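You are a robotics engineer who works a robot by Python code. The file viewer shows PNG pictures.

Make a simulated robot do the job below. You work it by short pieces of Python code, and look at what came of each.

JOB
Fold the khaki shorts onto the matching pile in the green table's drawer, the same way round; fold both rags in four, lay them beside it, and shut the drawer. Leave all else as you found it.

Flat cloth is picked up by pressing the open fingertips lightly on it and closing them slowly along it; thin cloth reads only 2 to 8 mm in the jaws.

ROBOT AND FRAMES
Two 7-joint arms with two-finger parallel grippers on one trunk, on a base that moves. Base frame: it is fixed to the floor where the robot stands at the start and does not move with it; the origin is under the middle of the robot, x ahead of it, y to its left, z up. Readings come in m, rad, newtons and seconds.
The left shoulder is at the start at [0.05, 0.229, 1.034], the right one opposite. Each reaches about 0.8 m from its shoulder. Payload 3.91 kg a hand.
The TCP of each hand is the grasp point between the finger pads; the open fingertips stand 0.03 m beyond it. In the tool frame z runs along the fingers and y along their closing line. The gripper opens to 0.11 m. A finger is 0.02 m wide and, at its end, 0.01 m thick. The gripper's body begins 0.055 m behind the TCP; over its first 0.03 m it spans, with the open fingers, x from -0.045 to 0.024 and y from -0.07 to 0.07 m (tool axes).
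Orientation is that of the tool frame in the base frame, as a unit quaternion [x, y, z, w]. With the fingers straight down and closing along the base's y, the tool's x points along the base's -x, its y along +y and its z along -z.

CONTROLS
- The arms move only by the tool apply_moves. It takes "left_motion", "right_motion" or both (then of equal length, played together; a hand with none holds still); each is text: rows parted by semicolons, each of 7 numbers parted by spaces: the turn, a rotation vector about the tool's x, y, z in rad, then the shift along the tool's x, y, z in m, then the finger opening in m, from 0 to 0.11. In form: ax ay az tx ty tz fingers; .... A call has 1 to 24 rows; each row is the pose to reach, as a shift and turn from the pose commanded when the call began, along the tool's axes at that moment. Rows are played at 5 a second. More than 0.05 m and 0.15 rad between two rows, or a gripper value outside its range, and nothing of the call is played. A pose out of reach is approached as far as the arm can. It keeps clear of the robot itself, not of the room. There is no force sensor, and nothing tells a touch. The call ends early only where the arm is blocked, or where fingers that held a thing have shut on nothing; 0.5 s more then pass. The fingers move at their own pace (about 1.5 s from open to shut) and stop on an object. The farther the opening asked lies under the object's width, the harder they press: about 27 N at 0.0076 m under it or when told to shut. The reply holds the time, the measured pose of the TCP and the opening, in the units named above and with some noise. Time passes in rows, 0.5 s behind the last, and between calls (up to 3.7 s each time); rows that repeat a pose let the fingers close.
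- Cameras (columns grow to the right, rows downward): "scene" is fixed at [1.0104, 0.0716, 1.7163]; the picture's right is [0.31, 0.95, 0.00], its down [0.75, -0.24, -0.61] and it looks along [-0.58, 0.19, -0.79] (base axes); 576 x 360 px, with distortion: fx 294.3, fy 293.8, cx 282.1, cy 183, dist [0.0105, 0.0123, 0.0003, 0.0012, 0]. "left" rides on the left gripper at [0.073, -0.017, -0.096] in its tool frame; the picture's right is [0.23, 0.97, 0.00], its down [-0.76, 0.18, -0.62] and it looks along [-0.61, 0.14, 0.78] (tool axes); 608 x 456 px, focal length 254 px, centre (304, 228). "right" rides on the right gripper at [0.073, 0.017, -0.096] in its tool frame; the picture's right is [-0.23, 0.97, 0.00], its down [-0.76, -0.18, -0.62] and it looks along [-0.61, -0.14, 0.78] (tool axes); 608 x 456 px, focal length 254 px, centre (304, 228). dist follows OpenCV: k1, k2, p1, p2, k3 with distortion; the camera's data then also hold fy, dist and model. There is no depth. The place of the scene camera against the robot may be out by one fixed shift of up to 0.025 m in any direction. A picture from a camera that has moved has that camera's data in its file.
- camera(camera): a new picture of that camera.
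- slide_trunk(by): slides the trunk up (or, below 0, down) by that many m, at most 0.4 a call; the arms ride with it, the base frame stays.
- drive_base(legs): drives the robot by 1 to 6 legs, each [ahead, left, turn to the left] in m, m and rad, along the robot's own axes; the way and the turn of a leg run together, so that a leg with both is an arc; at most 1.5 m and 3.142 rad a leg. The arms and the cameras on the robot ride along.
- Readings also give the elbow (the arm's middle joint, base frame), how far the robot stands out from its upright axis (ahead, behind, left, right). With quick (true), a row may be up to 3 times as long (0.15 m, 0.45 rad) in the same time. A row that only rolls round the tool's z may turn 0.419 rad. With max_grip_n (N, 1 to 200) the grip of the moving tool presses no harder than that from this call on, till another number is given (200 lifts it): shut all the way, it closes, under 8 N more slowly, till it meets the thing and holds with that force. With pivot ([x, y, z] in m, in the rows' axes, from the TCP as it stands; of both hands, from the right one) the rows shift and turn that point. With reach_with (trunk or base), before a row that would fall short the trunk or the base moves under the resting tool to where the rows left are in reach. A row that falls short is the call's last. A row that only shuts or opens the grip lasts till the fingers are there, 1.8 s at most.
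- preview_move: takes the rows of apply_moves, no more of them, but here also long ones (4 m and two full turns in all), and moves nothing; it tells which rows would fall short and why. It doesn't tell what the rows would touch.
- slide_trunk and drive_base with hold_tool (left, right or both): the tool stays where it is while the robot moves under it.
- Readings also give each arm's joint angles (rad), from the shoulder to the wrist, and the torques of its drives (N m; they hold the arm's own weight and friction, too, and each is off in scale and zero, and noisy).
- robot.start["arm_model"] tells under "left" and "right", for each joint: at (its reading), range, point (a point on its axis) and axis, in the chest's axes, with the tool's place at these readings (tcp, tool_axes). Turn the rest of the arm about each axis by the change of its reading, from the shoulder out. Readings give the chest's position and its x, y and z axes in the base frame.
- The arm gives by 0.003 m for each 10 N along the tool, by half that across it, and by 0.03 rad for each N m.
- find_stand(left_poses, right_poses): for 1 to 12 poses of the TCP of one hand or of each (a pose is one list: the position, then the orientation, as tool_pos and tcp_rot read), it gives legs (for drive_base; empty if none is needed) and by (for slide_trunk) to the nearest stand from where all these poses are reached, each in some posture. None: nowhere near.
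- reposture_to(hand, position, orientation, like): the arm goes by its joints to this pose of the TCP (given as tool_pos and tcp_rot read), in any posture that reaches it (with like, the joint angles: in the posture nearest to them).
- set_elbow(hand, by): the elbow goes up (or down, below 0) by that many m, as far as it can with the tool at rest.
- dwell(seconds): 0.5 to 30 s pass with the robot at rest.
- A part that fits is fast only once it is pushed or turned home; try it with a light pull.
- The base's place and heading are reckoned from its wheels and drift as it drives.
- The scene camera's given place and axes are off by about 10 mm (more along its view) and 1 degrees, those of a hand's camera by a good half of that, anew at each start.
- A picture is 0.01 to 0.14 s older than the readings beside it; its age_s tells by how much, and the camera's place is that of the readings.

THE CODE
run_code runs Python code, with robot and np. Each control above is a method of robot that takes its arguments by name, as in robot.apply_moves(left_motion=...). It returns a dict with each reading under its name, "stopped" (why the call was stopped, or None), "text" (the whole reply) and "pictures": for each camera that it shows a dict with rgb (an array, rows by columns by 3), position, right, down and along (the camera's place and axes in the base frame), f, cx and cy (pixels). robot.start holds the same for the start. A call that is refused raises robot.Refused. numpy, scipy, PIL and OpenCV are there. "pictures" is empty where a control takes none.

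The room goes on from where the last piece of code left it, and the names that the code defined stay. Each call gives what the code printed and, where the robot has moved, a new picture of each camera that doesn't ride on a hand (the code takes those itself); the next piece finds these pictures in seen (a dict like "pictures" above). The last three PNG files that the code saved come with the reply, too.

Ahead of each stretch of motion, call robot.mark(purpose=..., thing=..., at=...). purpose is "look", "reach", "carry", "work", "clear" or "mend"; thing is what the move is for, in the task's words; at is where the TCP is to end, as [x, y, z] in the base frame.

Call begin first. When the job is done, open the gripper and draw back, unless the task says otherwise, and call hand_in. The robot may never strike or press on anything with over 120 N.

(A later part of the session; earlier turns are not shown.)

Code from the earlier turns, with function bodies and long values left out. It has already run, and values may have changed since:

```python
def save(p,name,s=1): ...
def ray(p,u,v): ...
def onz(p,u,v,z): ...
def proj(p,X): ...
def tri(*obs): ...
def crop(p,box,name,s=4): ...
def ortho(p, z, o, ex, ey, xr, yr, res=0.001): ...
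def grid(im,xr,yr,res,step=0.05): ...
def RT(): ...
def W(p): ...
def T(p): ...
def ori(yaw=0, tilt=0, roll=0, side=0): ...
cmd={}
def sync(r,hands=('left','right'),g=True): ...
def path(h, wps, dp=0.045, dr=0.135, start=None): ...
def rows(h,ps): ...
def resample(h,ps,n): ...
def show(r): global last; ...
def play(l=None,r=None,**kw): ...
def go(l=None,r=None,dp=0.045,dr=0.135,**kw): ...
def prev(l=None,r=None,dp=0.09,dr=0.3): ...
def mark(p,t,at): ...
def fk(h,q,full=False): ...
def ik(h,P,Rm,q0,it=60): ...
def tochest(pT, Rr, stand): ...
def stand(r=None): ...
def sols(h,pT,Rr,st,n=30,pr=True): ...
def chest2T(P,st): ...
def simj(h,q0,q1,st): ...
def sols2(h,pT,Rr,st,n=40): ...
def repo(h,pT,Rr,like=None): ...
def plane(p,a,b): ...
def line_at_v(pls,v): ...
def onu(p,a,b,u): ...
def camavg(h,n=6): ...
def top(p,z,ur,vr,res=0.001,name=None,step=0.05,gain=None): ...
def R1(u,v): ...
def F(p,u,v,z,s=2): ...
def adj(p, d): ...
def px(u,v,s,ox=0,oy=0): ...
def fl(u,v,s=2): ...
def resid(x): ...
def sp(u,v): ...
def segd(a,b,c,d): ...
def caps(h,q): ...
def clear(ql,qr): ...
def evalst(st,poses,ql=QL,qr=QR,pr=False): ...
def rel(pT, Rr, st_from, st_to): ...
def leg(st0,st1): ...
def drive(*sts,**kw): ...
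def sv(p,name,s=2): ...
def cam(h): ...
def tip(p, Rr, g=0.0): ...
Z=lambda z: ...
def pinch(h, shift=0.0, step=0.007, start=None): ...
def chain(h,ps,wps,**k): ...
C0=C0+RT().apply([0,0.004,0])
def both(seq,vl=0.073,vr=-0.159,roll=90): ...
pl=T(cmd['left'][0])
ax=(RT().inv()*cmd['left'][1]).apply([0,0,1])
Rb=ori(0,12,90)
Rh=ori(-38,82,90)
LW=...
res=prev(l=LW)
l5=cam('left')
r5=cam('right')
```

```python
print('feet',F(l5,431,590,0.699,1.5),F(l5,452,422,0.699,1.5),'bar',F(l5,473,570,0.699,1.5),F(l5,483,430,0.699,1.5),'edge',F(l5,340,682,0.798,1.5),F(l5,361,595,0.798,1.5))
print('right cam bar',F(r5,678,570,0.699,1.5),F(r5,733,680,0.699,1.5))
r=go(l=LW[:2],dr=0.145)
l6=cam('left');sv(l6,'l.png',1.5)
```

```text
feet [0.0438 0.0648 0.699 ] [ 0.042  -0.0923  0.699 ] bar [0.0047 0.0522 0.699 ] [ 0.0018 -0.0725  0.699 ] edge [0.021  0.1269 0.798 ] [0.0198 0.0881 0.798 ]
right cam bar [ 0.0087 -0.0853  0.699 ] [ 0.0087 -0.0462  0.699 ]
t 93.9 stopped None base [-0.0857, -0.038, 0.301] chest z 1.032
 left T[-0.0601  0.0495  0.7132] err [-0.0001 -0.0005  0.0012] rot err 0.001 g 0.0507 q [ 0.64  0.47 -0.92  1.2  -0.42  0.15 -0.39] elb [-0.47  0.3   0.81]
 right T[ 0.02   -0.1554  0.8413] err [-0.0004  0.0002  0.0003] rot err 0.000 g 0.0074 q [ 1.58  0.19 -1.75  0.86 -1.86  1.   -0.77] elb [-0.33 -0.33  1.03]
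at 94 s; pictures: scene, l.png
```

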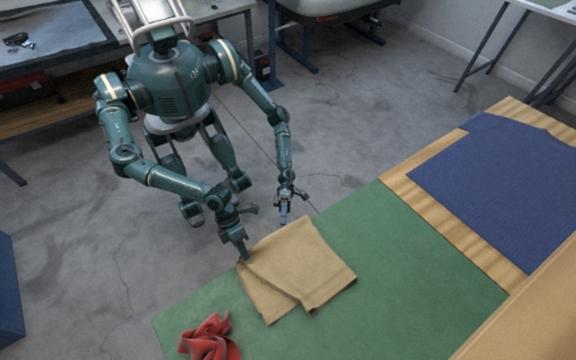

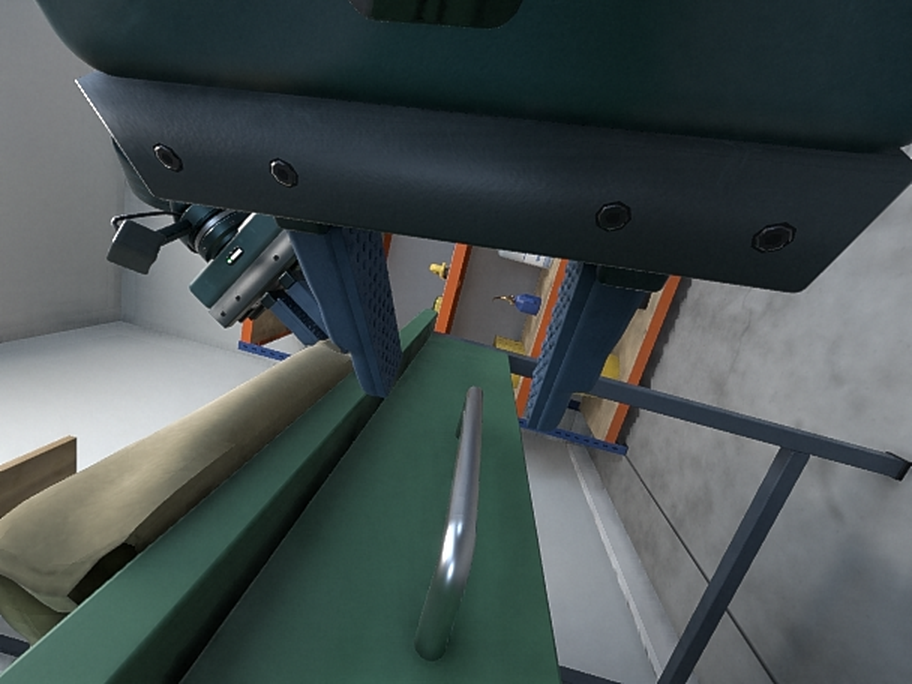

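```python
C0=C0+RT().apply([-0.007,0.002,0])
pl_=[plane(l5,fl(473,570,1.5),fl(483,430,1.5)),plane(l6,fl(457,540,1.5),fl(474,400,1.5))]
bu,bz=line_at_v(pl_,-0.01)[0];print(bu,bz)
bz=0.5*(bz+0.699)
mark('reach','drawer handle',(bu,-0.008,bz))
a=path('left',[((bu-0.02,0.006,bz+0.003),Rh,0.045,2),((bu+0.002,-0.008,bz),Rh,0.035,2),(None,None,0.0,1)])
r=play(l=a)
mark('work','drawer',(-0.365,-0.008,bz))
r=go(l=[((bu-0.012,-0.008,bz),None,0,1),((-0.30,-0.008,bz),None,0),((-0.36,-0.008,bz),None,0,4)],dp=0.033)
s3=cam('scene');crop(s3,(100,100,400,340),'c.png',4);r5=cam('right');sv(r5,'r.png',1.5)
```

```text
0.015081944043562922 0.6914422676739641
t 95.8 stopped None base [-0.0857, -0.038, 0.301] chest z 1.032
 left T[ 0.0163 -0.009   0.6962] err [-0.0008 -0.001   0.001 ] rot err 0.015 g 0.0133 q [ 0.83  0.09 -0.79  0.56 -0.44  0.39 -0.56] elb [-0.4   0.18  0.83]
 right T[ 0.0273 -0.1577  0.8408] err [-0.0001 -0.0001 -0.0002] rot err 0.000 g 0.0074 q [ 1.58  0.19 -1.75  0.86 -1.86  1.   -0.77] elb [-0.33 -0.33  1.03]
t 99.2 stopped None base [-0.0858, -0.038, 0.301] chest z 1.032
 left T[-0.3534 -0.0113  0.6994] err [ 0.0066 -0.0033  0.0042] rot err 0.028 g 0.0129 q [-0.38  0.47 -0.6   2.08 -0.79 -0.07 -0.62] elb [-0.73  0.3   0.77]
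 right T[ 0.0275 -0.158   0.8403] err [ 0.0001 -0.0003 -0.0007] rot err 0.002 g 0.0074 q [ 1.58  0.19 -1.75  0.86 -1.86  1.   -0.77] elb [-0.33 -0.33  1.03]
at 99 s; pictures: scene, c.png, r.png
```

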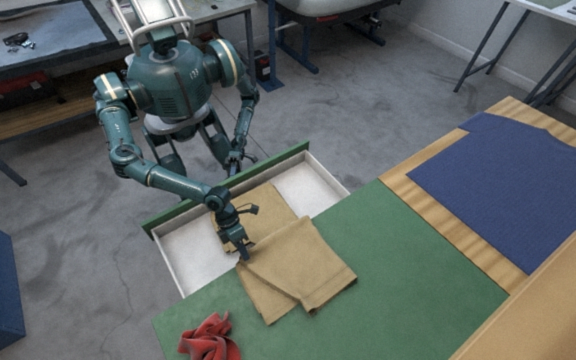

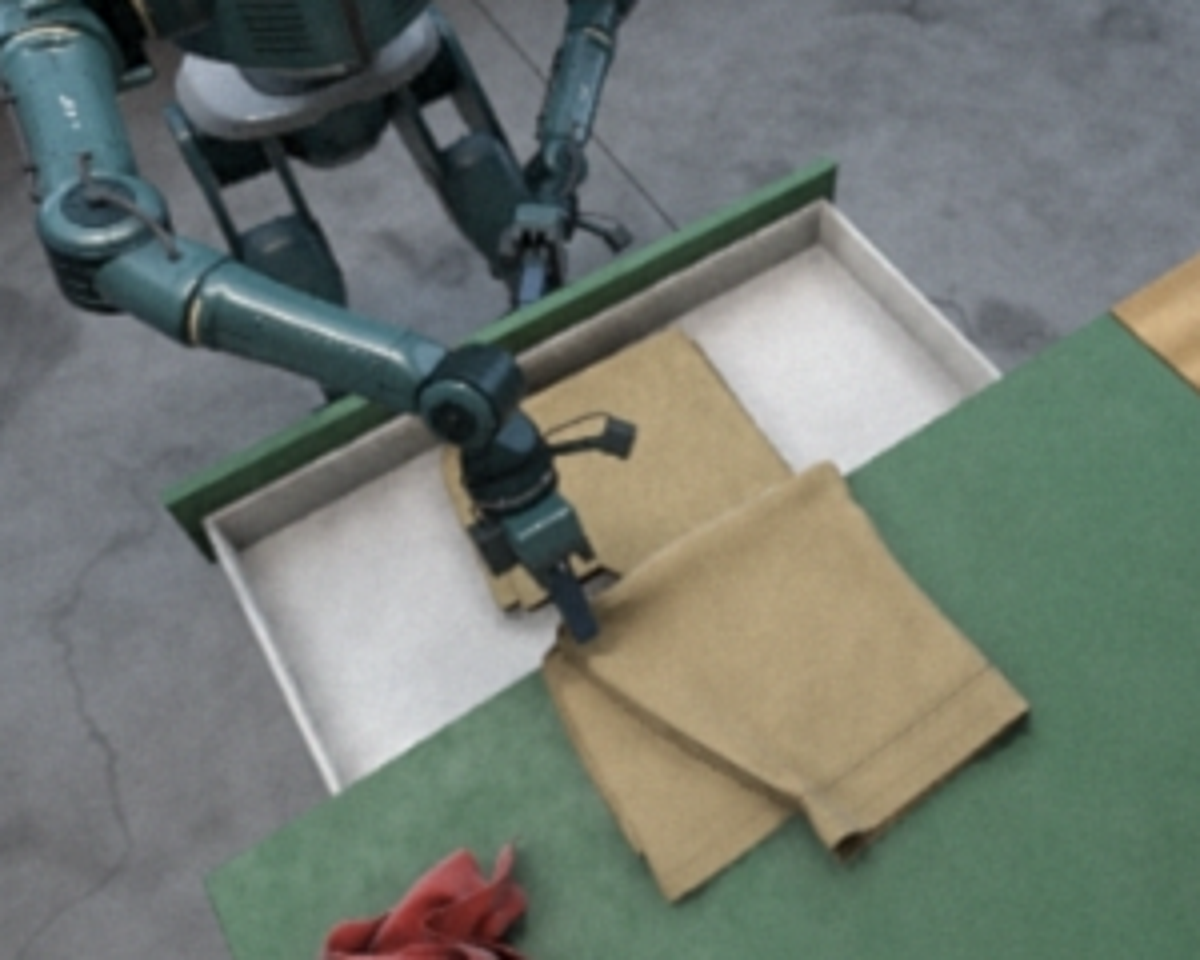

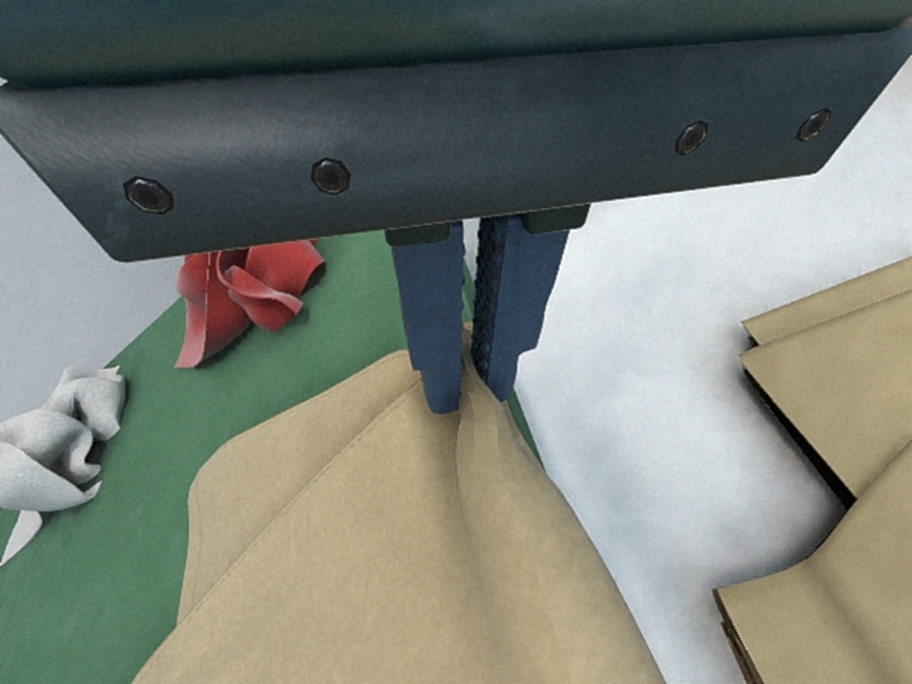

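```python
s3=camavg('scene',6)
def sp(u,v): return px(u,v,4,100,100)
print('hem1',T(tri((r5,*fl(741,355,1.5)),(s3,*sp(522,610)))[0]),'hem2',T(tri((r5,*fl(742,323,1.5)),(s3,*sp(503,611)))[0]))
for z in (0.68,0.69,0.70): print(z,'waist corner',F(r5,714,590,z,1.5),'hem1',F(r5,741,355,z,1.5),'hem2',F(r5,742,323,z,1.5))
top(s3,0.695,(-0.4,0.1),(-0.45,0.4),0.0007,'a.png')
top(s3,0.812,(-0.1,0.35),(-0.3,0.2),0.0006,'b.png')
Rs=ori(0,42,90)
pl=T(cmd['left'][0]);ax=(RT().inv()*cmd['left'][1]).apply([0,0,1])
LW=[(pl+[0.005,0,0.003],None,0.045,1),(pl+[-0.04,0.045,0.008],None,0.045,2),((-0.39,0.09,0.80),ori(-35,68,90),0.05),((-0.30,0.10,0.88),ori(-20,52,90),0.05),((-0.05,0.075,0.86),Rs,0.06)]
res=prev(l=LW)
```

```text
hem1 [-0.068  -0.1732  0.6894] hem2 [-0.0778 -0.1887  0.6895]
0.68 waist corner [ 0.0071 -0.0767  0.68  ] hem1 [-0.0662 -0.1742  0.68  ] hem2 [-0.0774 -0.1911  0.68  ]
0.69 waist corner [ 0.0064 -0.077   0.69  ] hem1 [-0.0639 -0.1706  0.69  ] hem2 [-0.0746 -0.1869  0.69  ]
0.7 waist corner [ 0.0058 -0.0773  0.7   ] hem1 [-0.0615 -0.167   0.7   ] hem2 [-0.0718 -0.1826  0.7   ]
left hand would fall short: row 5, 6, 7, 8, 9 (row 5: joint 4 at its end (1 is at the shoulder); short by 0.035 m and 0.087 rad; another posture of the arm reaches the last pose; with reach_with the robot looks for a place from which the rows are in reach)
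at 99 s; pictures: scene, a.png, b.png
```

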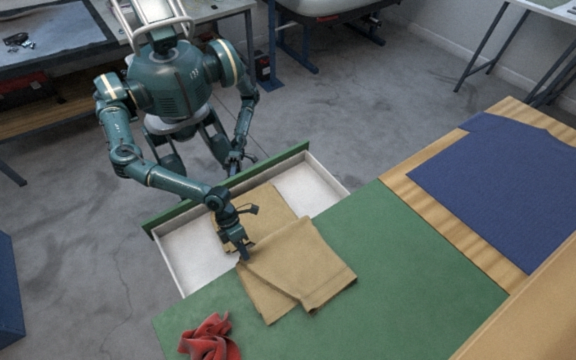

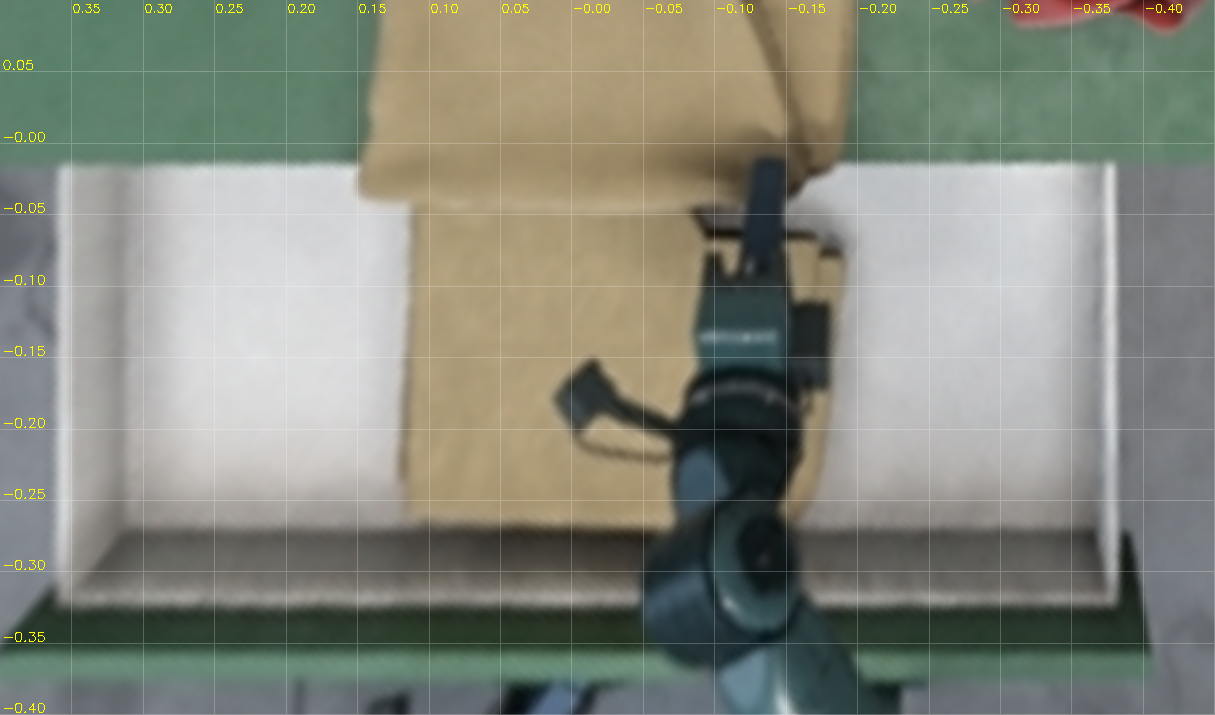

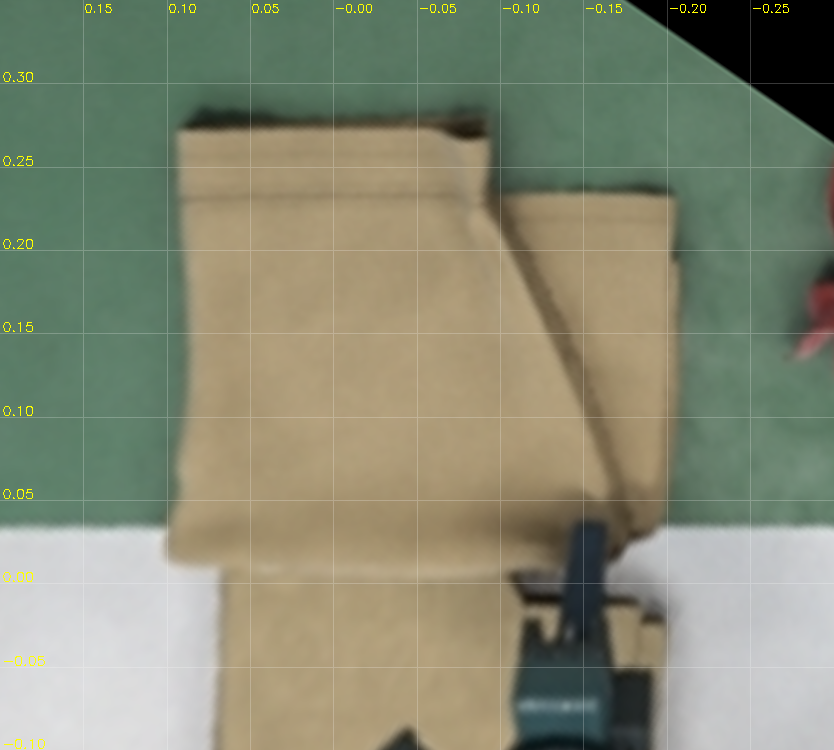

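```python
LW=[(pl+[0.005,0,0.003],None,0.045,1),(pl+[-0.042,0.05,0.008],ori(-42,82,90),0.045,2),((-0.385,0.15,0.785),ori(-50,75,90),0.05),((-0.32,0.17,0.85),ori(-42,62,90),0.05),((-0.18,0.12,0.875),ori(-20,50,90),0.06),((-0.04,0.075,0.855),Rs,0.06)]
res=prev(l=LW);print(len(path('left',LW,0.049,0.145)))
# clearance of the left hand from the drawer front (u -0.32..-0.30, top 0.765) and bar
def handpts(p,Rr,g):
    P=[(x,y,z) for x in (-0.045,0.024) for y in (-0.07,0.07) for z in (-0.055,-0.085)]+[(x,s*(g/2+t),z) for x in (-.01,.01) for s in (-1,1) for t,z in ((0,0.03),(0.01,0.03),(0.02,0.0),(0.02,-0.05))]+[(0.073+a,b,-0.096+c) for a in (-.02,.022) for b in (-.035,.035) for c in (-.02,.02)]
    return np.array([T(x) for x in p+Rr.apply(P)])
def boxd(P,lo,hi): return np.linalg.norm(np.maximum(0,np.maximum(np.array(lo)-P,P-np.array(hi))),axis=1).min()
print(np.round([boxd(handpts(*x),(-0.32,-0.4,0.64),(-0.298,0.37,0.767)) for x in path('left',LW,0.049,0.145)],3))
```

```text
every row is in reach
16
[0.002 0.026 0.05  0.044 0.041 0.043 0.016 0.038 0.045 0.06  0.079 0.092 0.105 0.127 0.153 0.182]
at 99 s; pictures: scene
```

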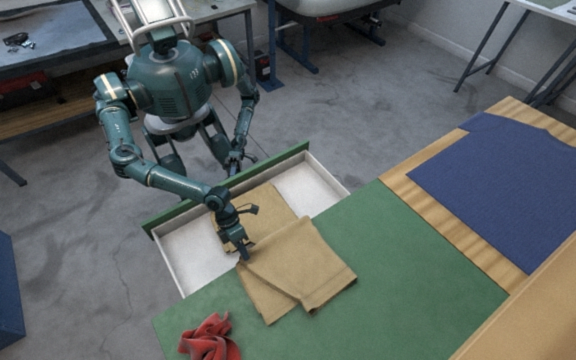

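```python
LW[0]=(pl+[0.003,0,0.003],None,0.045,1);LW[2]=((-0.385,0.15,0.795),ori(-50,75,90),0.05);LW[3]=((-0.32,0.17,0.865),ori(-42,62,90),0.05)
res=prev(l=LW)
if 'every row' in res['text']:
    mark('reach','khaki shorts',(0.02,0.07,0.83))
    r=go(l=LW,dp=0.049,dr=0.145)
    l7=cam('left');sv(l7,'l.png',2)
```

```text
every row is in reach
t 104.3 stopped None base [-0.0857, -0.038, 0.301] chest z 1.033
 left T[-0.0401  0.0731  0.8569] err [-0.0001 -0.0019  0.0019] rot err 0.006 g 0.0599 q [ 1.01  0.32 -0.8   1.46 -2.71  1.44  2.27] elb [-0.38  0.25  0.89]
 right T[ 0.027  -0.1576  0.8411] err [-0.0004  0.      0.0001] rot err 0.000 g 0.0074 q [ 1.58  0.19 -1.75  0.85 -1.86  1.   -0.77] elb [-0.33 -0.33  1.03]
at 104 s; pictures: scene, l.png
```

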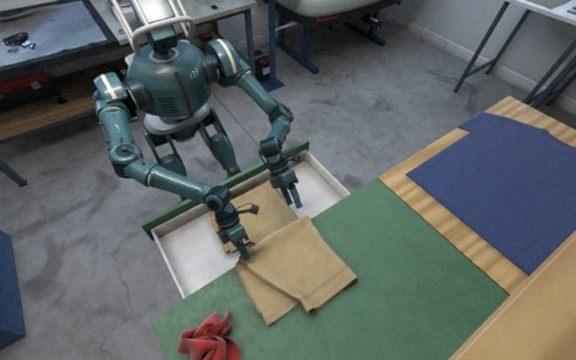

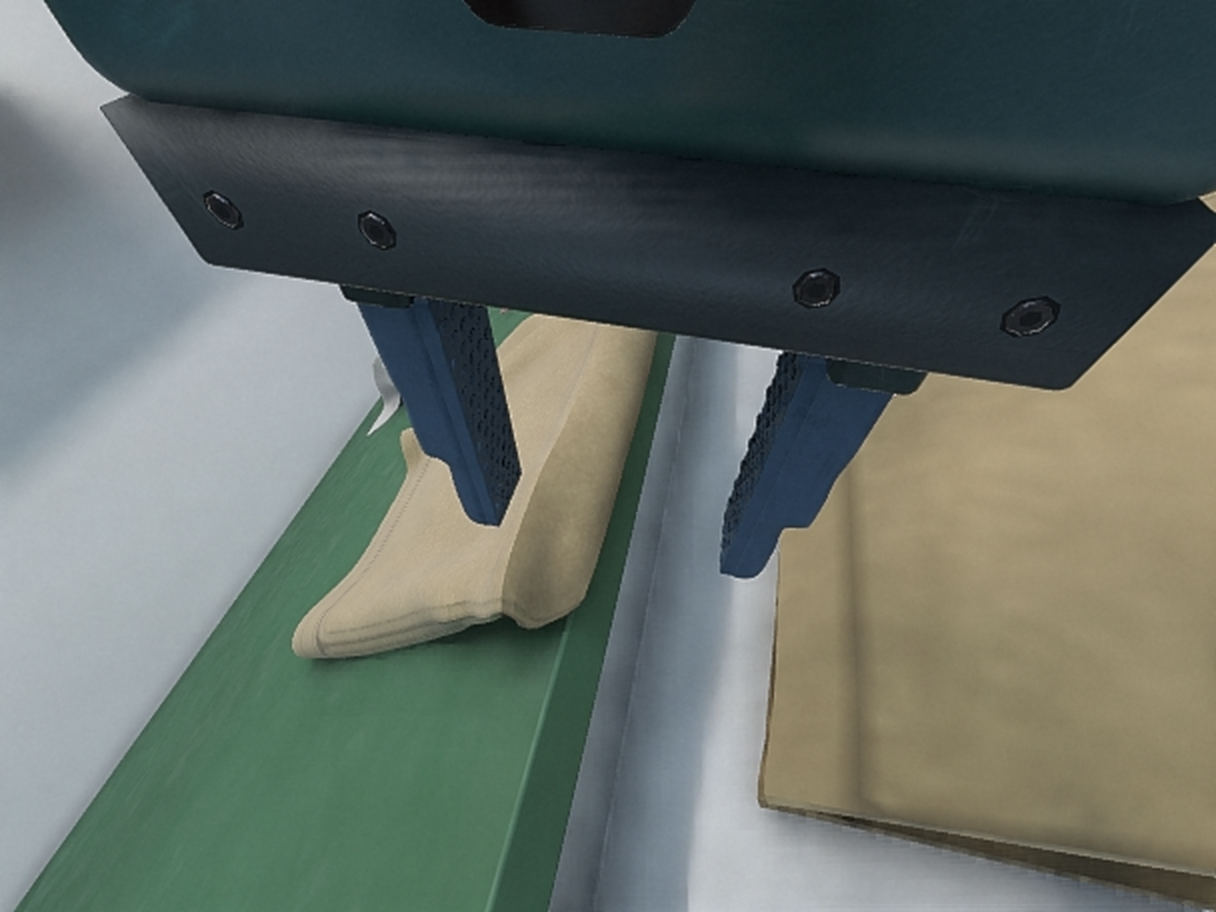

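```python
def onv(p,uv,v):
    o,d=ray(p,*uv);o=T(o);d=RT().inv().apply(d);return o+d*(v-o[1])/d[1]
for n,uv,v in (('top',(503,600),0.092),('nose',(586,595),0.092),('bottom',(535,628),0.092),('top mid',(530,490),0.03)): print(n,onv(l7,fl(*uv),v))
print('edge',F(l7,500,890,0.798),F(l7,568,625,0.798),'pile waist corner',F(l7,760,800,0.69))
Rs=ori(0,42,90)
def tcp_for(tp,Rr): return np.array(tp)-(RT().inv()*Rr).apply([0,0,0.03])
LW=[(tcp_for((0.025,0.072,0.818),Rs),Rs,0.06),(tcp_for((0.04,0.072,0.82),Rs),Rs,0.0),(tcp_for((0.0,0.08,0.90),ori(0,30,90)),ori(0,30,90),0.0),(tcp_for((-0.02,0.092,0.96),ori(0,15,90)),ori(0,15,90),0.0),(tcp_for((-0.24,0.092,0.715),ori(0,15,90)),ori(0,15,90),0.0)]
res=prev(l=LW)
RW=[(tcp_for((0.0,-0.15,0.90),ori(0,30,90)),ori(0,30,90),0.0),(tcp_for((-0.02,-0.139,0.96),ori(0,15,90)),ori(0,15,90),0.0),(tcp_for((-0.24,-0.139,0.715),ori(0,15,90)),ori(0,15,90),0.0)]
res=prev(r=RW)
```

```text
top [0.0165 0.092  0.8329]
nose [-0.0165  0.092   0.8288]
bottom [0.0237 0.092  0.8125]
top mid [0.0503 0.03   0.8184]
edge [0.0222 0.16   0.798 ] [0.0245 0.0848 0.798 ] pile waist corner [0.0046 0.115  0.69  ]
every row is in reach
every row is in reach
at 104 s; pictures: scene
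```

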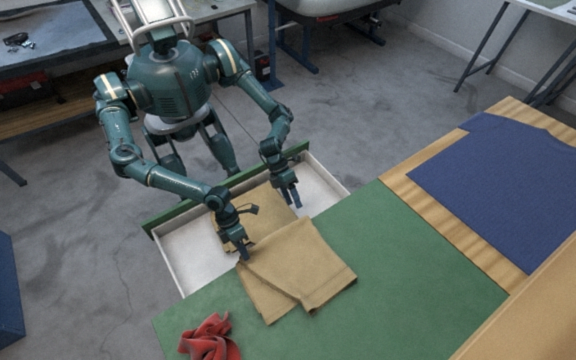

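```python
for n,a,b in (('top',(503,600),(321,590)),('nose',(586,595),(371,577)),('bottom',(535,628),(338,603))):
    X,e=tri((l7,*fl(*a)),(l5,*fl(*b,1.5)));print(n,T(X),np.round(e,4))
pl_=[plane(l7,fl(586,595),fl(655,335)),plane(l5,fl(371,577,1.5),fl(409,420,1.5))];print('near silhouette',line_at_v(pl_,0.07))
pl_=[plane(l7,fl(586,595),fl(655,335)),plane(s3,sp(830,462),sp(690,537))];print('near silhouette scene',line_at_v(pl_,0.07))
```

```text
top [0.0253 0.0893 0.8284] [0.001 0.001]
nose [0.0102 0.0792 0.8075] [0.0015 0.0015]
bottom [0.0268 0.092  0.812 ] [0.0017 0.0017]
near silhouette (array([0.0398, 0.78  ]), array([0., 0.]))
near silhouette scene (array([0.0108, 0.8052]), array([0., 0.]))
at 104 s; pictures: none, as the robot has not moved
```

```python
mark('reach','khaki shorts',tcp_for((0.041,0.071,0.817),Rs))
a=path('left',[(tcp_for((0.008,0.071,0.819),Rs),Rs,0.075,2),(tcp_for((0.041,0.071,0.817),Rs),Rs,0.075,2),(None,None,0.075,1)])
a+=pinch('left',0,0.012,start=a[-1])
r=play(l=a)
l7=cam('left');sv(l7,'l.png',1.5)
```

```text
t 118.6 stopped None base [-0.0857, -0.038, 0.301] chest z 1.032
 left T[0.0204 0.0708 0.8403] err [-0.0005 -0.0002  0.001 ] rot err 0.002 g 0.0081 q [ 1.16  0.25 -0.94  1.09 -2.62  1.21  2.22] elb [-0.36  0.23  0.92]
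 right T[ 0.027  -0.1577  0.8412] err [-0.0003 -0.0001  0.0002] rot err 0.000 g 0.0074 q [ 1.58  0.19 -1.75  0.86 -1.86  1.   -0.77] elb [-0.33 -0.33  1.03]
at 119 s; pictures: scene, l.png
```

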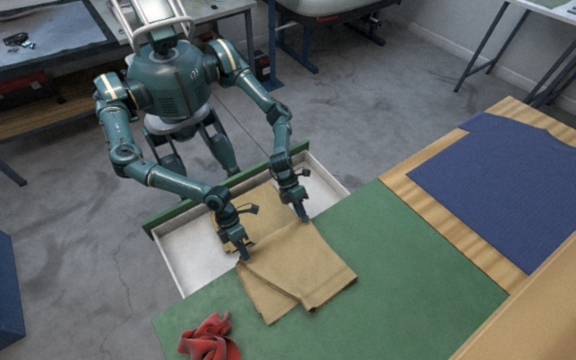

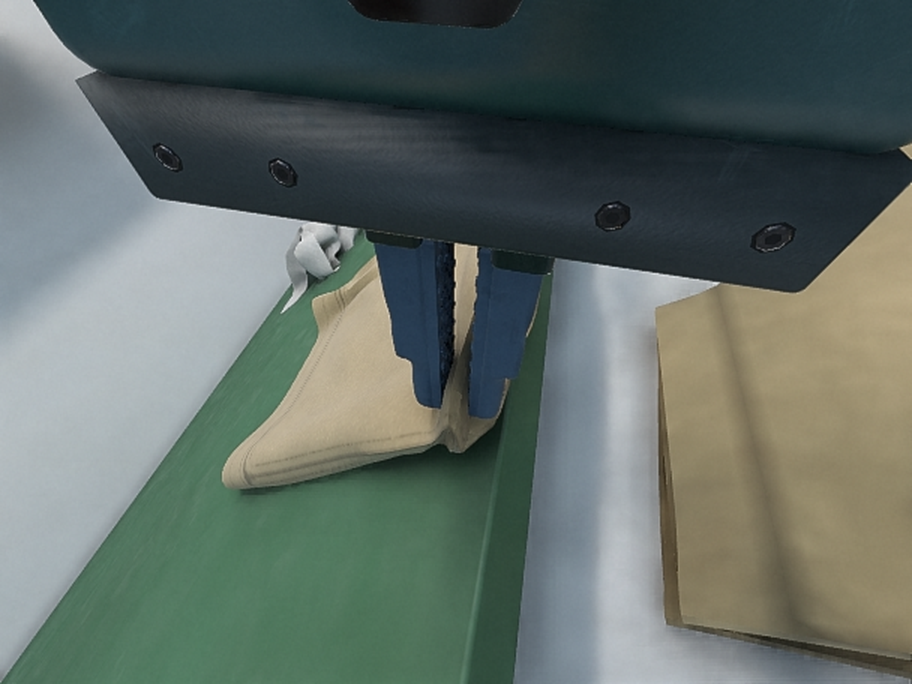

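```python
def both2(seq):
    LW=[];RW=[]
    for s in seq:
        u,dv,z,t=s[:4];Rr=ori(0,t,90)
        LW.append((tcp_for((u,0.071+dv,z),Rr),Rr,None)+tuple(s[4:]));RW.append((tcp_for((u,-0.158+dv,z),Rr),Rr,None)+tuple(s[4:]))
    return LW,RW
LW,RW=both2([(0.04,0.0,0.86,32,3),(0.03,0.005,0.93,26,3),(-0.005,0.012,1.0,22,4),(-0.045,0.019,1.025,20,3),(-0.045,0.019,0.99,18,2),(-0.015,0.019,0.945,15,4)])
res=prev(l=LW,r=RW)
L2,R2_=both2([(-0.03,0.019,0.892,14,2),(-0.06,0.019,0.868,14,2),(-0.18,0.019,0.762,13,6),(-0.238,0.019,0.715,12,3)])
res2=prev(l=LW+L2,r=RW+R2_,dp=0.2)
if 'every row' in res['text'] and 'every row' in res2['text']:
    mark('carry','khaki shorts',L2[-1][0])
    r=go(l=LW,r=RW)
    l7=cam('left');sv(l7,'l.png',1.5);r7=cam('right');sv(r7,'r.png',1.5);s3=cam('scene');crop(s3,(130,110,400,320),'c.png',4)
```

```text
every row is in reach
every row is in reach
t 123.6 stopped None base [-0.0857, -0.038, 0.301] chest z 1.032
 left T[-0.0234  0.0899  0.974 ] err [-0.0007 -0.0001  0.    ] rot err 0.005 g 0.0078 q [ 1.57  0.14 -0.89  0.73 -2.23  1.76  1.99] elb [-0.33  0.2   1.04]
 right T[-0.0231 -0.1396  0.975 ] err [-0.0003 -0.0006  0.001 ] rot err 0.004 g 0.0070 q [ 1.8   0.05 -1.6   0.6  -1.57  1.52 -1.01] elb [-0.33 -0.28  1.1 ]
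at 125 s; pictures: scene, l.png, r.png, c.png
```

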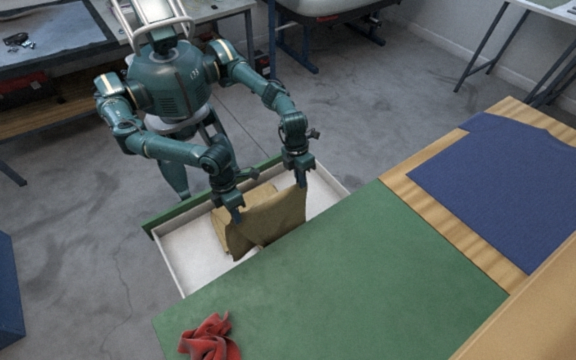

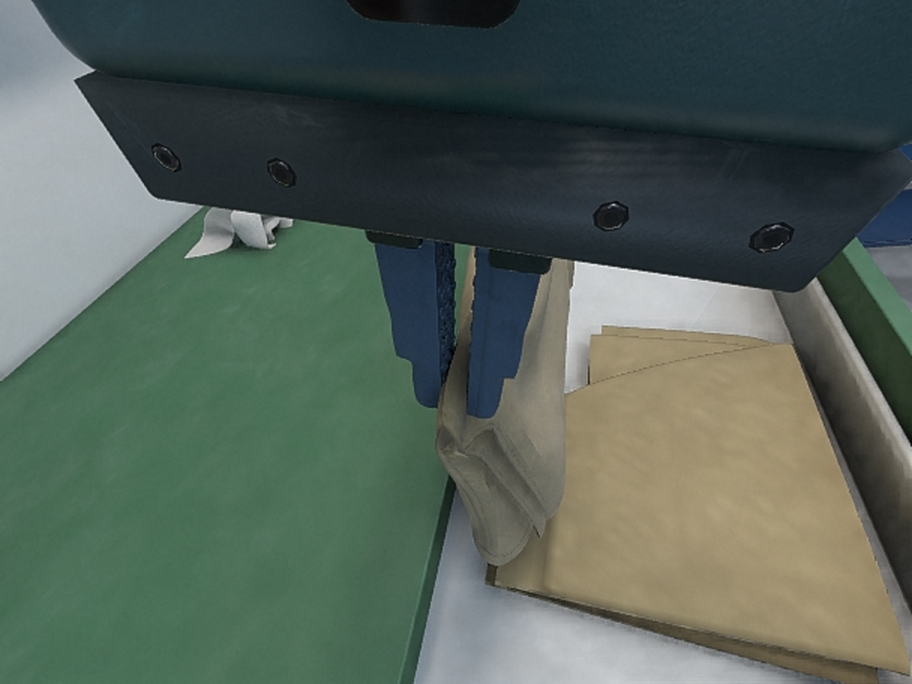

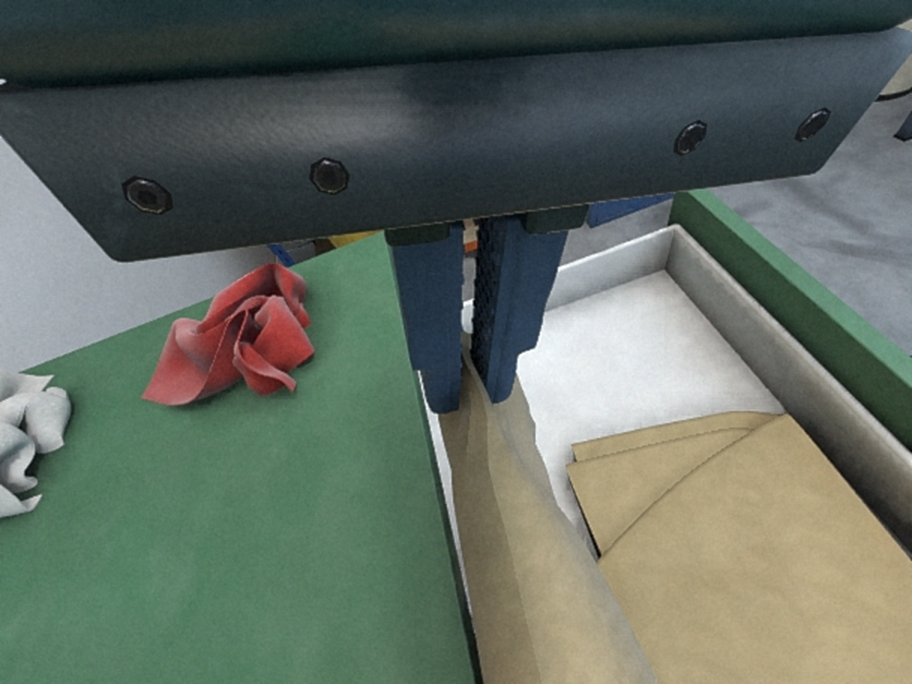

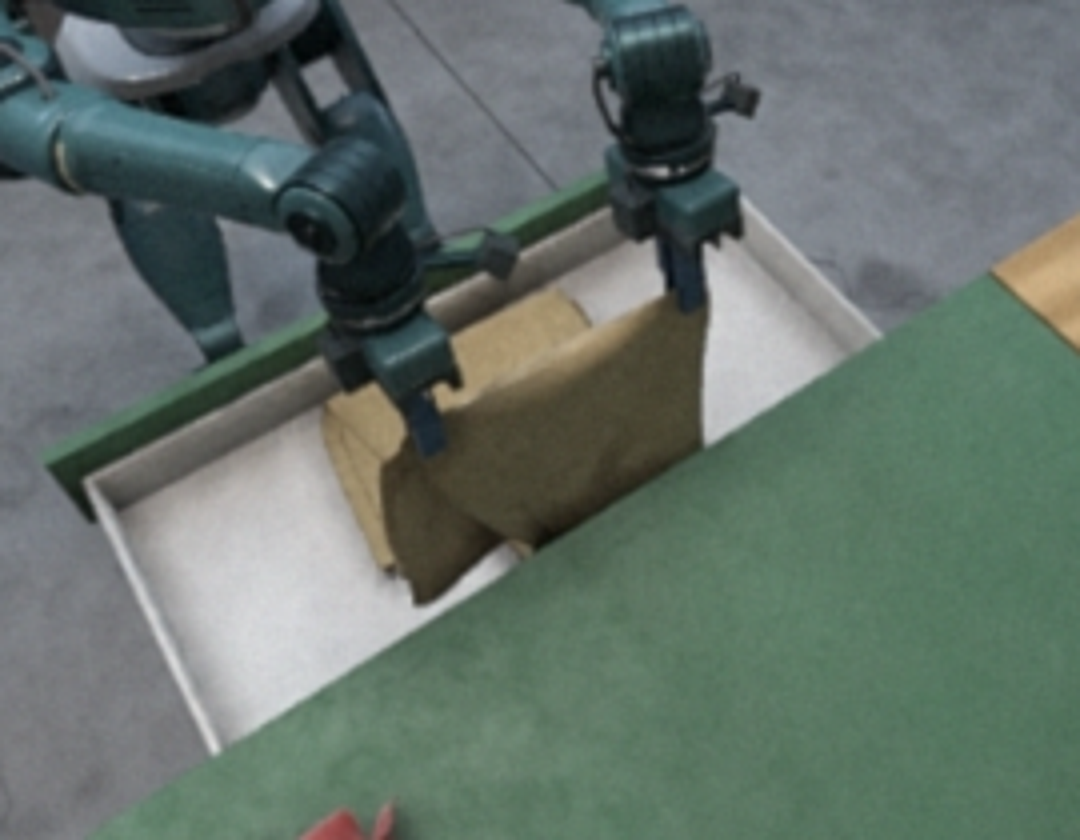

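```python
print(F(l7,495,586,0.692,1.5),F(l7,908,668,0.695,1.5),F(l7,790,345,0.695,1.5),F(r7,787,415,0.695,1.5),'edge',F(l7,404,680,0.798,1.5),F(r7,470,680,0.798,1.5))
print('front top',F(r7,690,192,0.765,1.5),F(r7,910,356,0.765,1.5),F(r7,905,385,0.765,1.5))
L2,R2_=both2([(-0.004,0.019,0.93,15,1),(-0.018,0.019,0.897,14,2),(-0.055,0.019,0.87,14,2),(-0.175,0.019,0.768,13,7),(-0.215,0.019,0.738,12,2),(-0.236,0.019,0.719,12,2)])
res=prev(l=L2,r=R2_)
if 'every row' in res['text']:
    r=go(l=L2,r=R2_)
    l7=cam('left');sv(l7,'l.png',1.5);r7=cam('right');sv(r7,'r.png',1.5);s3=cam('scene');top(s3,0.71,(-0.4,0.1),(-0.45,0.4),0.0008,'a.png')
```

```text
[0.0042 0.119  0.692 ] [-0.2561  0.1129  0.695 ] [-0.2627 -0.1466  0.695 ] [-0.2573 -0.156   0.695 ] edge [0.0268 0.1847 0.798 ] [ 0.039  -0.0485  0.798 ]
front top [-0.2928 -0.3875  0.765 ] [-0.3118 -0.1528  0.765 ] [-0.2925 -0.1353  0.765 ]
every row is in reach
t 128.4 stopped None base [-0.0857, -0.038, 0.301] chest z 1.032
 left T[-0.2426  0.0901  0.7485] err [-0.0004  0.0001  0.0002] rot err 0.007 g 0.0078 q [ 0.78  0.6  -0.94  1.95 -2.32  1.76  2.56] elb [-0.44  0.33  0.85]
 right T[-0.2417 -0.1398  0.7493] err [ 0.0006 -0.0008  0.001 ] rot err 0.005 g 0.0070 q [ 1.52  0.51 -1.83  1.87 -1.92  1.28 -0.12] elb [-0.35 -0.42  1.01]
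at 128 s; pictures: scene, l.png, r.png, a.png
```

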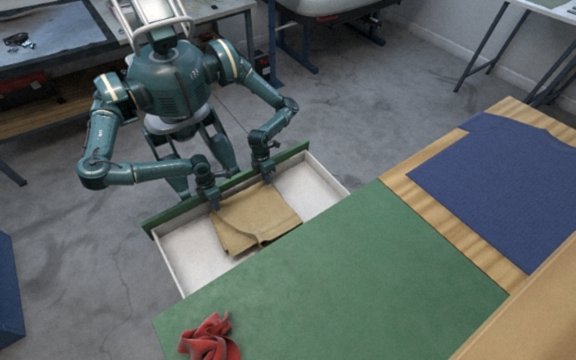

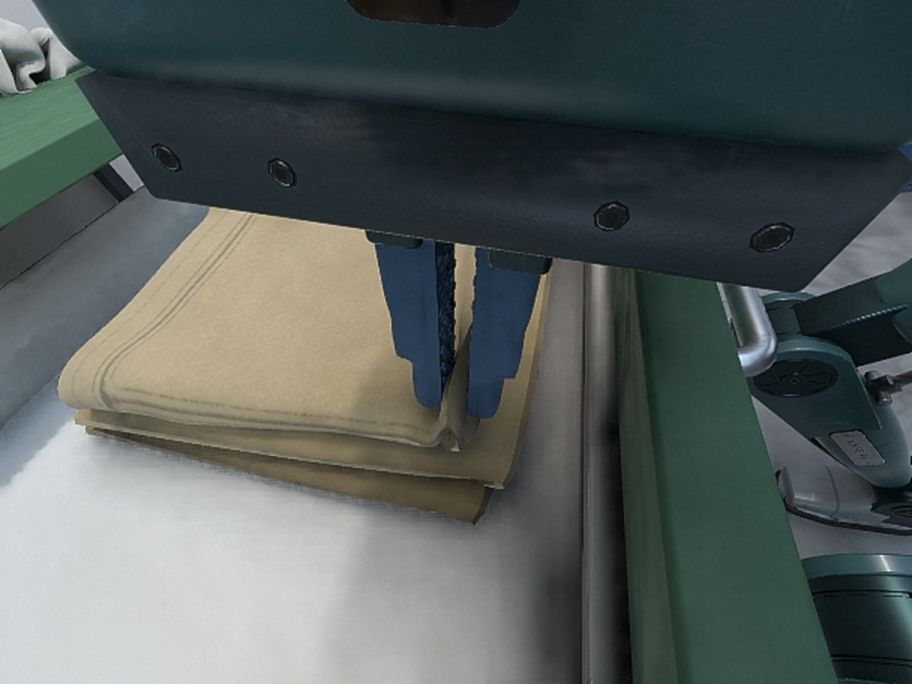

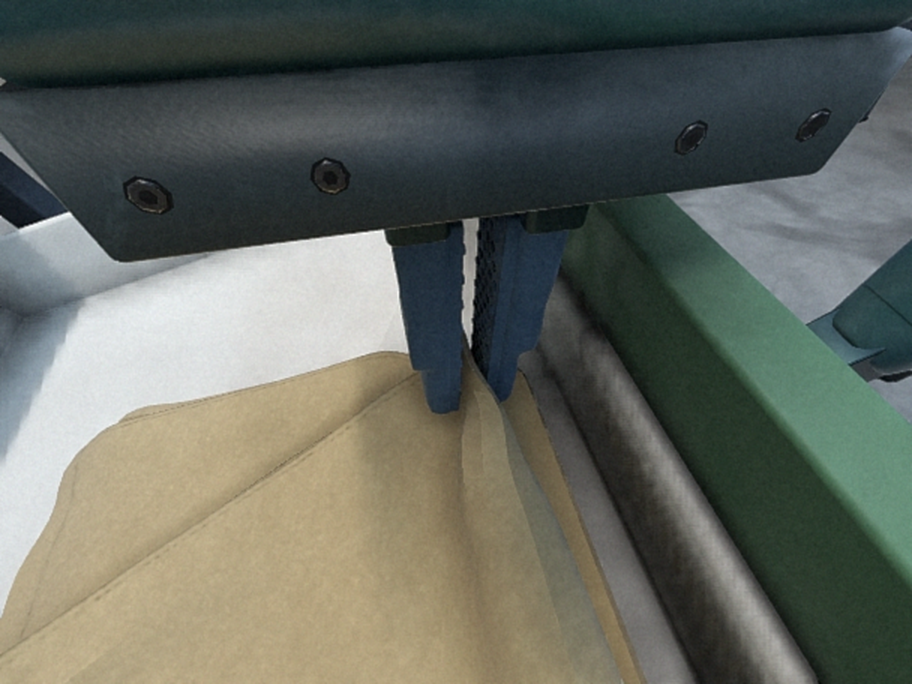

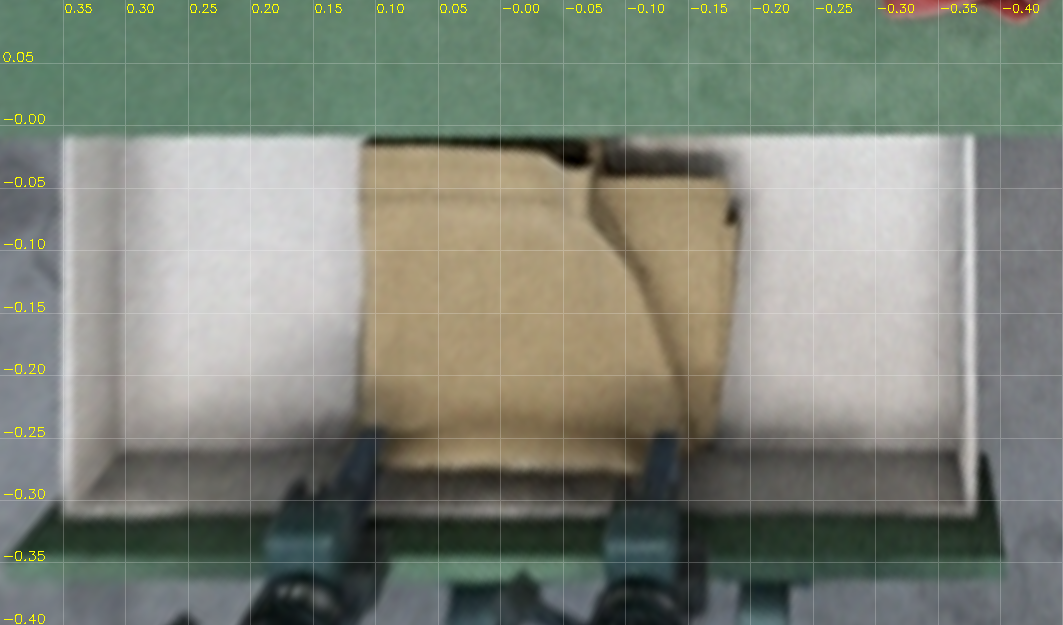

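```python
pl=T(cmd['left'][0]);pr_=T(cmd['right'][0])
LW=[(pl+[-0.002,0,-0.003],None,0.036,3),(pl+[0,0.04,0.012],None,0.036,2),(pl+[0.02,0.09,0.13],ori(0,18,80),0.04,4)]
RW=[(pr_+[-0.002,0,-0.003],None,0.036,3),(pr_+[0,-0.04,0.015],None,0.036,2),(pr_+[-0.03,-0.06,0.09],None,0.02,4)]
res=prev(l=LW,r=RW)
if 'every row' in res['text']:
    mark('clear','khaki shorts',LW[-1][0])
    r=go(l=LW,r=RW)
    l7=cam('left');sv(l7,'l.png',1.5);r7=cam('right');sv(r7,'r.png',1.5);s3=camavg('scene',4);top(s3,0.71,(-0.4,0.1),(-0.45,0.4),0.0008,'a.png')
```

```text
every row is in reach
t 131.3 stopped None base [-0.0857, -0.038, 0.301] chest z 1.031
 left T[-0.2229  0.18    0.8786] err [-0.0006  0.      0.0003] rot err 0.002 g 0.0385 q [ 0.99  0.83 -0.75  2.02 -2.05  1.86  2.61] elb [-0.45  0.39  0.92]
 right T[-0.2725 -0.1993  0.8384] err [-0.0003 -0.0003  0.0001] rot err 0.004 g 0.0200 q [ 1.71  0.75 -1.76  2.12 -1.74  1.4  -0.18] elb [-0.39 -0.49  1.06]
at 131 s; pictures: scene, l.png, r.png, a.png
```

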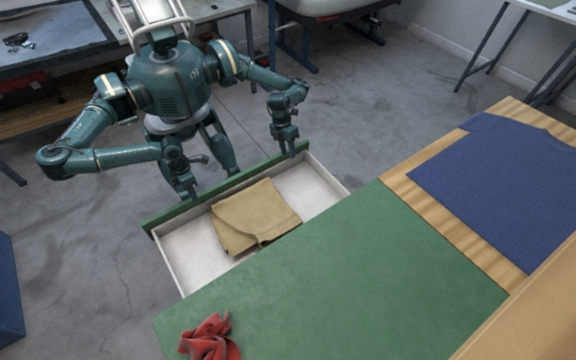

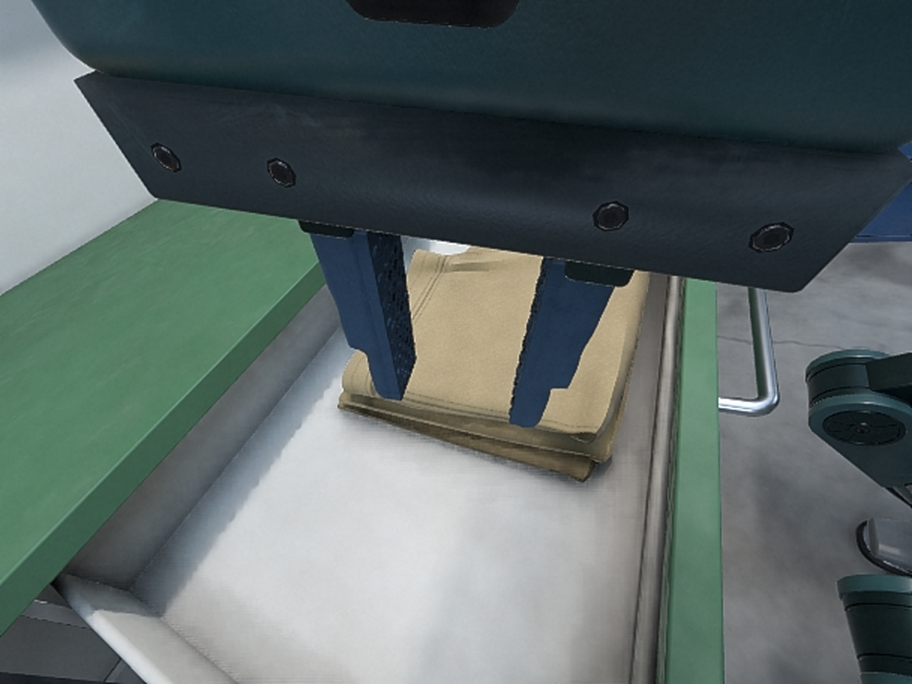

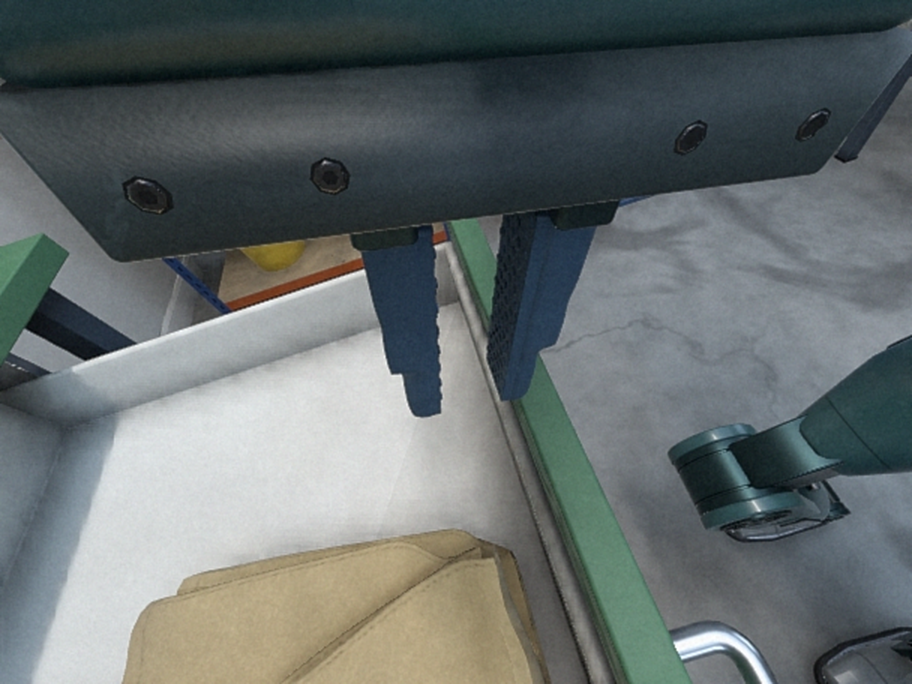

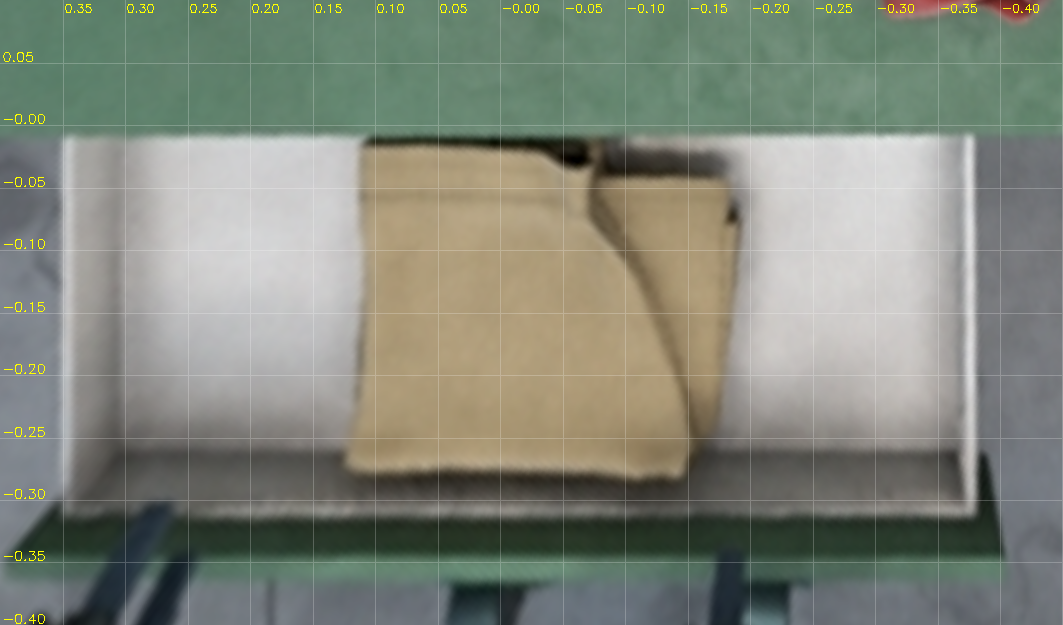

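```python
Ra=ori(0,10,90);Rb=ori(0,26,90)
RW=[(tcp_for((-0.345,-0.21,0.80),Ra),Ra,0.0,2),(tcp_for((-0.343,-0.21,0.748),Ra),Ra,0.0,2),(tcp_for((-0.325,-0.21,0.748),ori(0,13,90)),ori(0,13,90),0.0,1),(tcp_for((-0.24,-0.21,0.746),Rb),Rb,0.0,3),(tcp_for((-0.02,-0.21,0.746),Rb),Rb,0.0,6),(tcp_for((0.003,-0.21,0.746),Rb),Rb,0.0,2)]
RW2=[(tcp_for((-0.035,-0.21,0.765),Rb),Rb,0.0,1),(tcp_for((-0.06,-0.22,0.85),ori(0,22,75)),ori(0,22,75),0.03,3),((-0.13,-0.24,0.99),ori(0,15,0),0.09,9)]
res=prev(r=RW+RW2,dp=0.2)
LW=[((-0.16,0.12,0.98),ori(0,25,180),0.06,16)]
res2=prev(l=LW)
```

```text
every row is in reach
every row is in reach
at 131 s; pictures: scene
```

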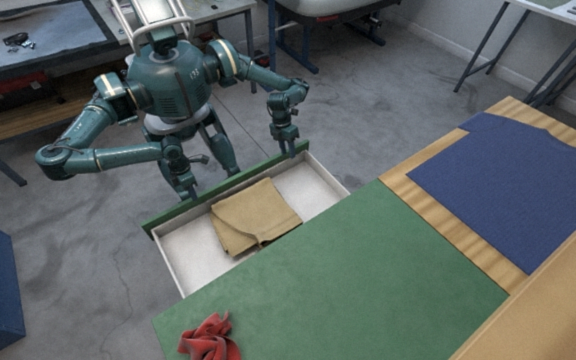

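```python
RW2=[(tcp_for((-0.035,-0.21,0.765),Rb),Rb,0.0,1),(tcp_for((-0.07,-0.21,0.85),ori(0,22,75)),ori(0,22,75),0.03,3),((-0.25,-0.20,1.0),ori(0,10,0),0.10,9)]
LW=[((-0.17,0.10,0.98),ori(0,8,90,-25),0.10,8)]
res=prev(r=RW+RW2,dp=0.2);res2=prev(l=LW)
if 'every row' in res['text'] and 'every row' in res2['text']:
    mark('work','drawer',RW[-1][0])
    r=go(r=RW,dp=0.04)
    mark('reach','red rag',(0.14,-0.38,1.0))
    r=go(l=LW,r=RW2,dr=0.148)
    r=drive((-0.305,-0.25,0))
    l8=cam('left');sv(l8,'l.png',2);r8=cam('right');sv(r8,'r.png',2);s3=camavg('scene',4);top(s3,0.80,(-0.1,0.45),(-0.5,0.1),0.0007,'a.png')
```

```text
every row is in reach
every row is in reach
t 134.9 stopped None base [-0.0857, -0.038, 0.301] chest z 1.033
 left T[-0.2235  0.1803  0.8789] err [-0.0013  0.0003  0.0006] rot err 0.002 g 0.0385 q [ 0.99  0.83 -0.75  2.02 -2.05  1.86  2.61] elb [-0.45  0.39  0.92]
 right T[-0.0154 -0.2057  0.7716] err [-0.0053  0.0043 -0.0014] rot err 0.023 g 0.0000 q [ 1.5   0.35 -1.77  1.01 -1.82  1.02 -0.79] elb [-0.34 -0.37  1.01]
t 137.9 stopped None base [-0.0857, -0.038, 0.301] chest z 1.033
 left T[-0.1707  0.1001  0.9809] err [-0.0007  0.0001  0.0009] rot err 0.004 g 0.0995 q [ 1.33  0.63 -0.8   1.57 -1.59  1.78  2.4 ] elb [-0.38  0.34  0.98]
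 right T[-0.2504 -0.2002  1.0003] err [-0.0004 -0.0002  0.0003] rot err 0.005 g 0.0995 q [ 2.    0.7  -1.59  1.87 -1.34  1.65 -1.95] elb [-0.4  -0.47  1.14]
t 140.8 stopped None base [0.3268, -0.0975, 0.294] chest z 1.033
 left T[ 0.2094 -0.0812  0.9806] err [0. 0. 0.] rot err 0.000 g 0.0995 q [ 1.33  0.63 -0.8   1.57 -1.6   1.77  2.4 ] elb [-0.    0.16  0.98]
 right T[ 0.1283 -0.381   1.0001] err [0. 0. 0.] rot err 0.000 g 0.0995 q [ 2.    0.7  -1.59  1.87 -1.34  1.65 -1.95] elb [-0.03 -0.65  1.14]
stand [-0.307 -0.238  0.245  1.033]
at 141 s; pictures: scene, l.png, r.png, a.png
```

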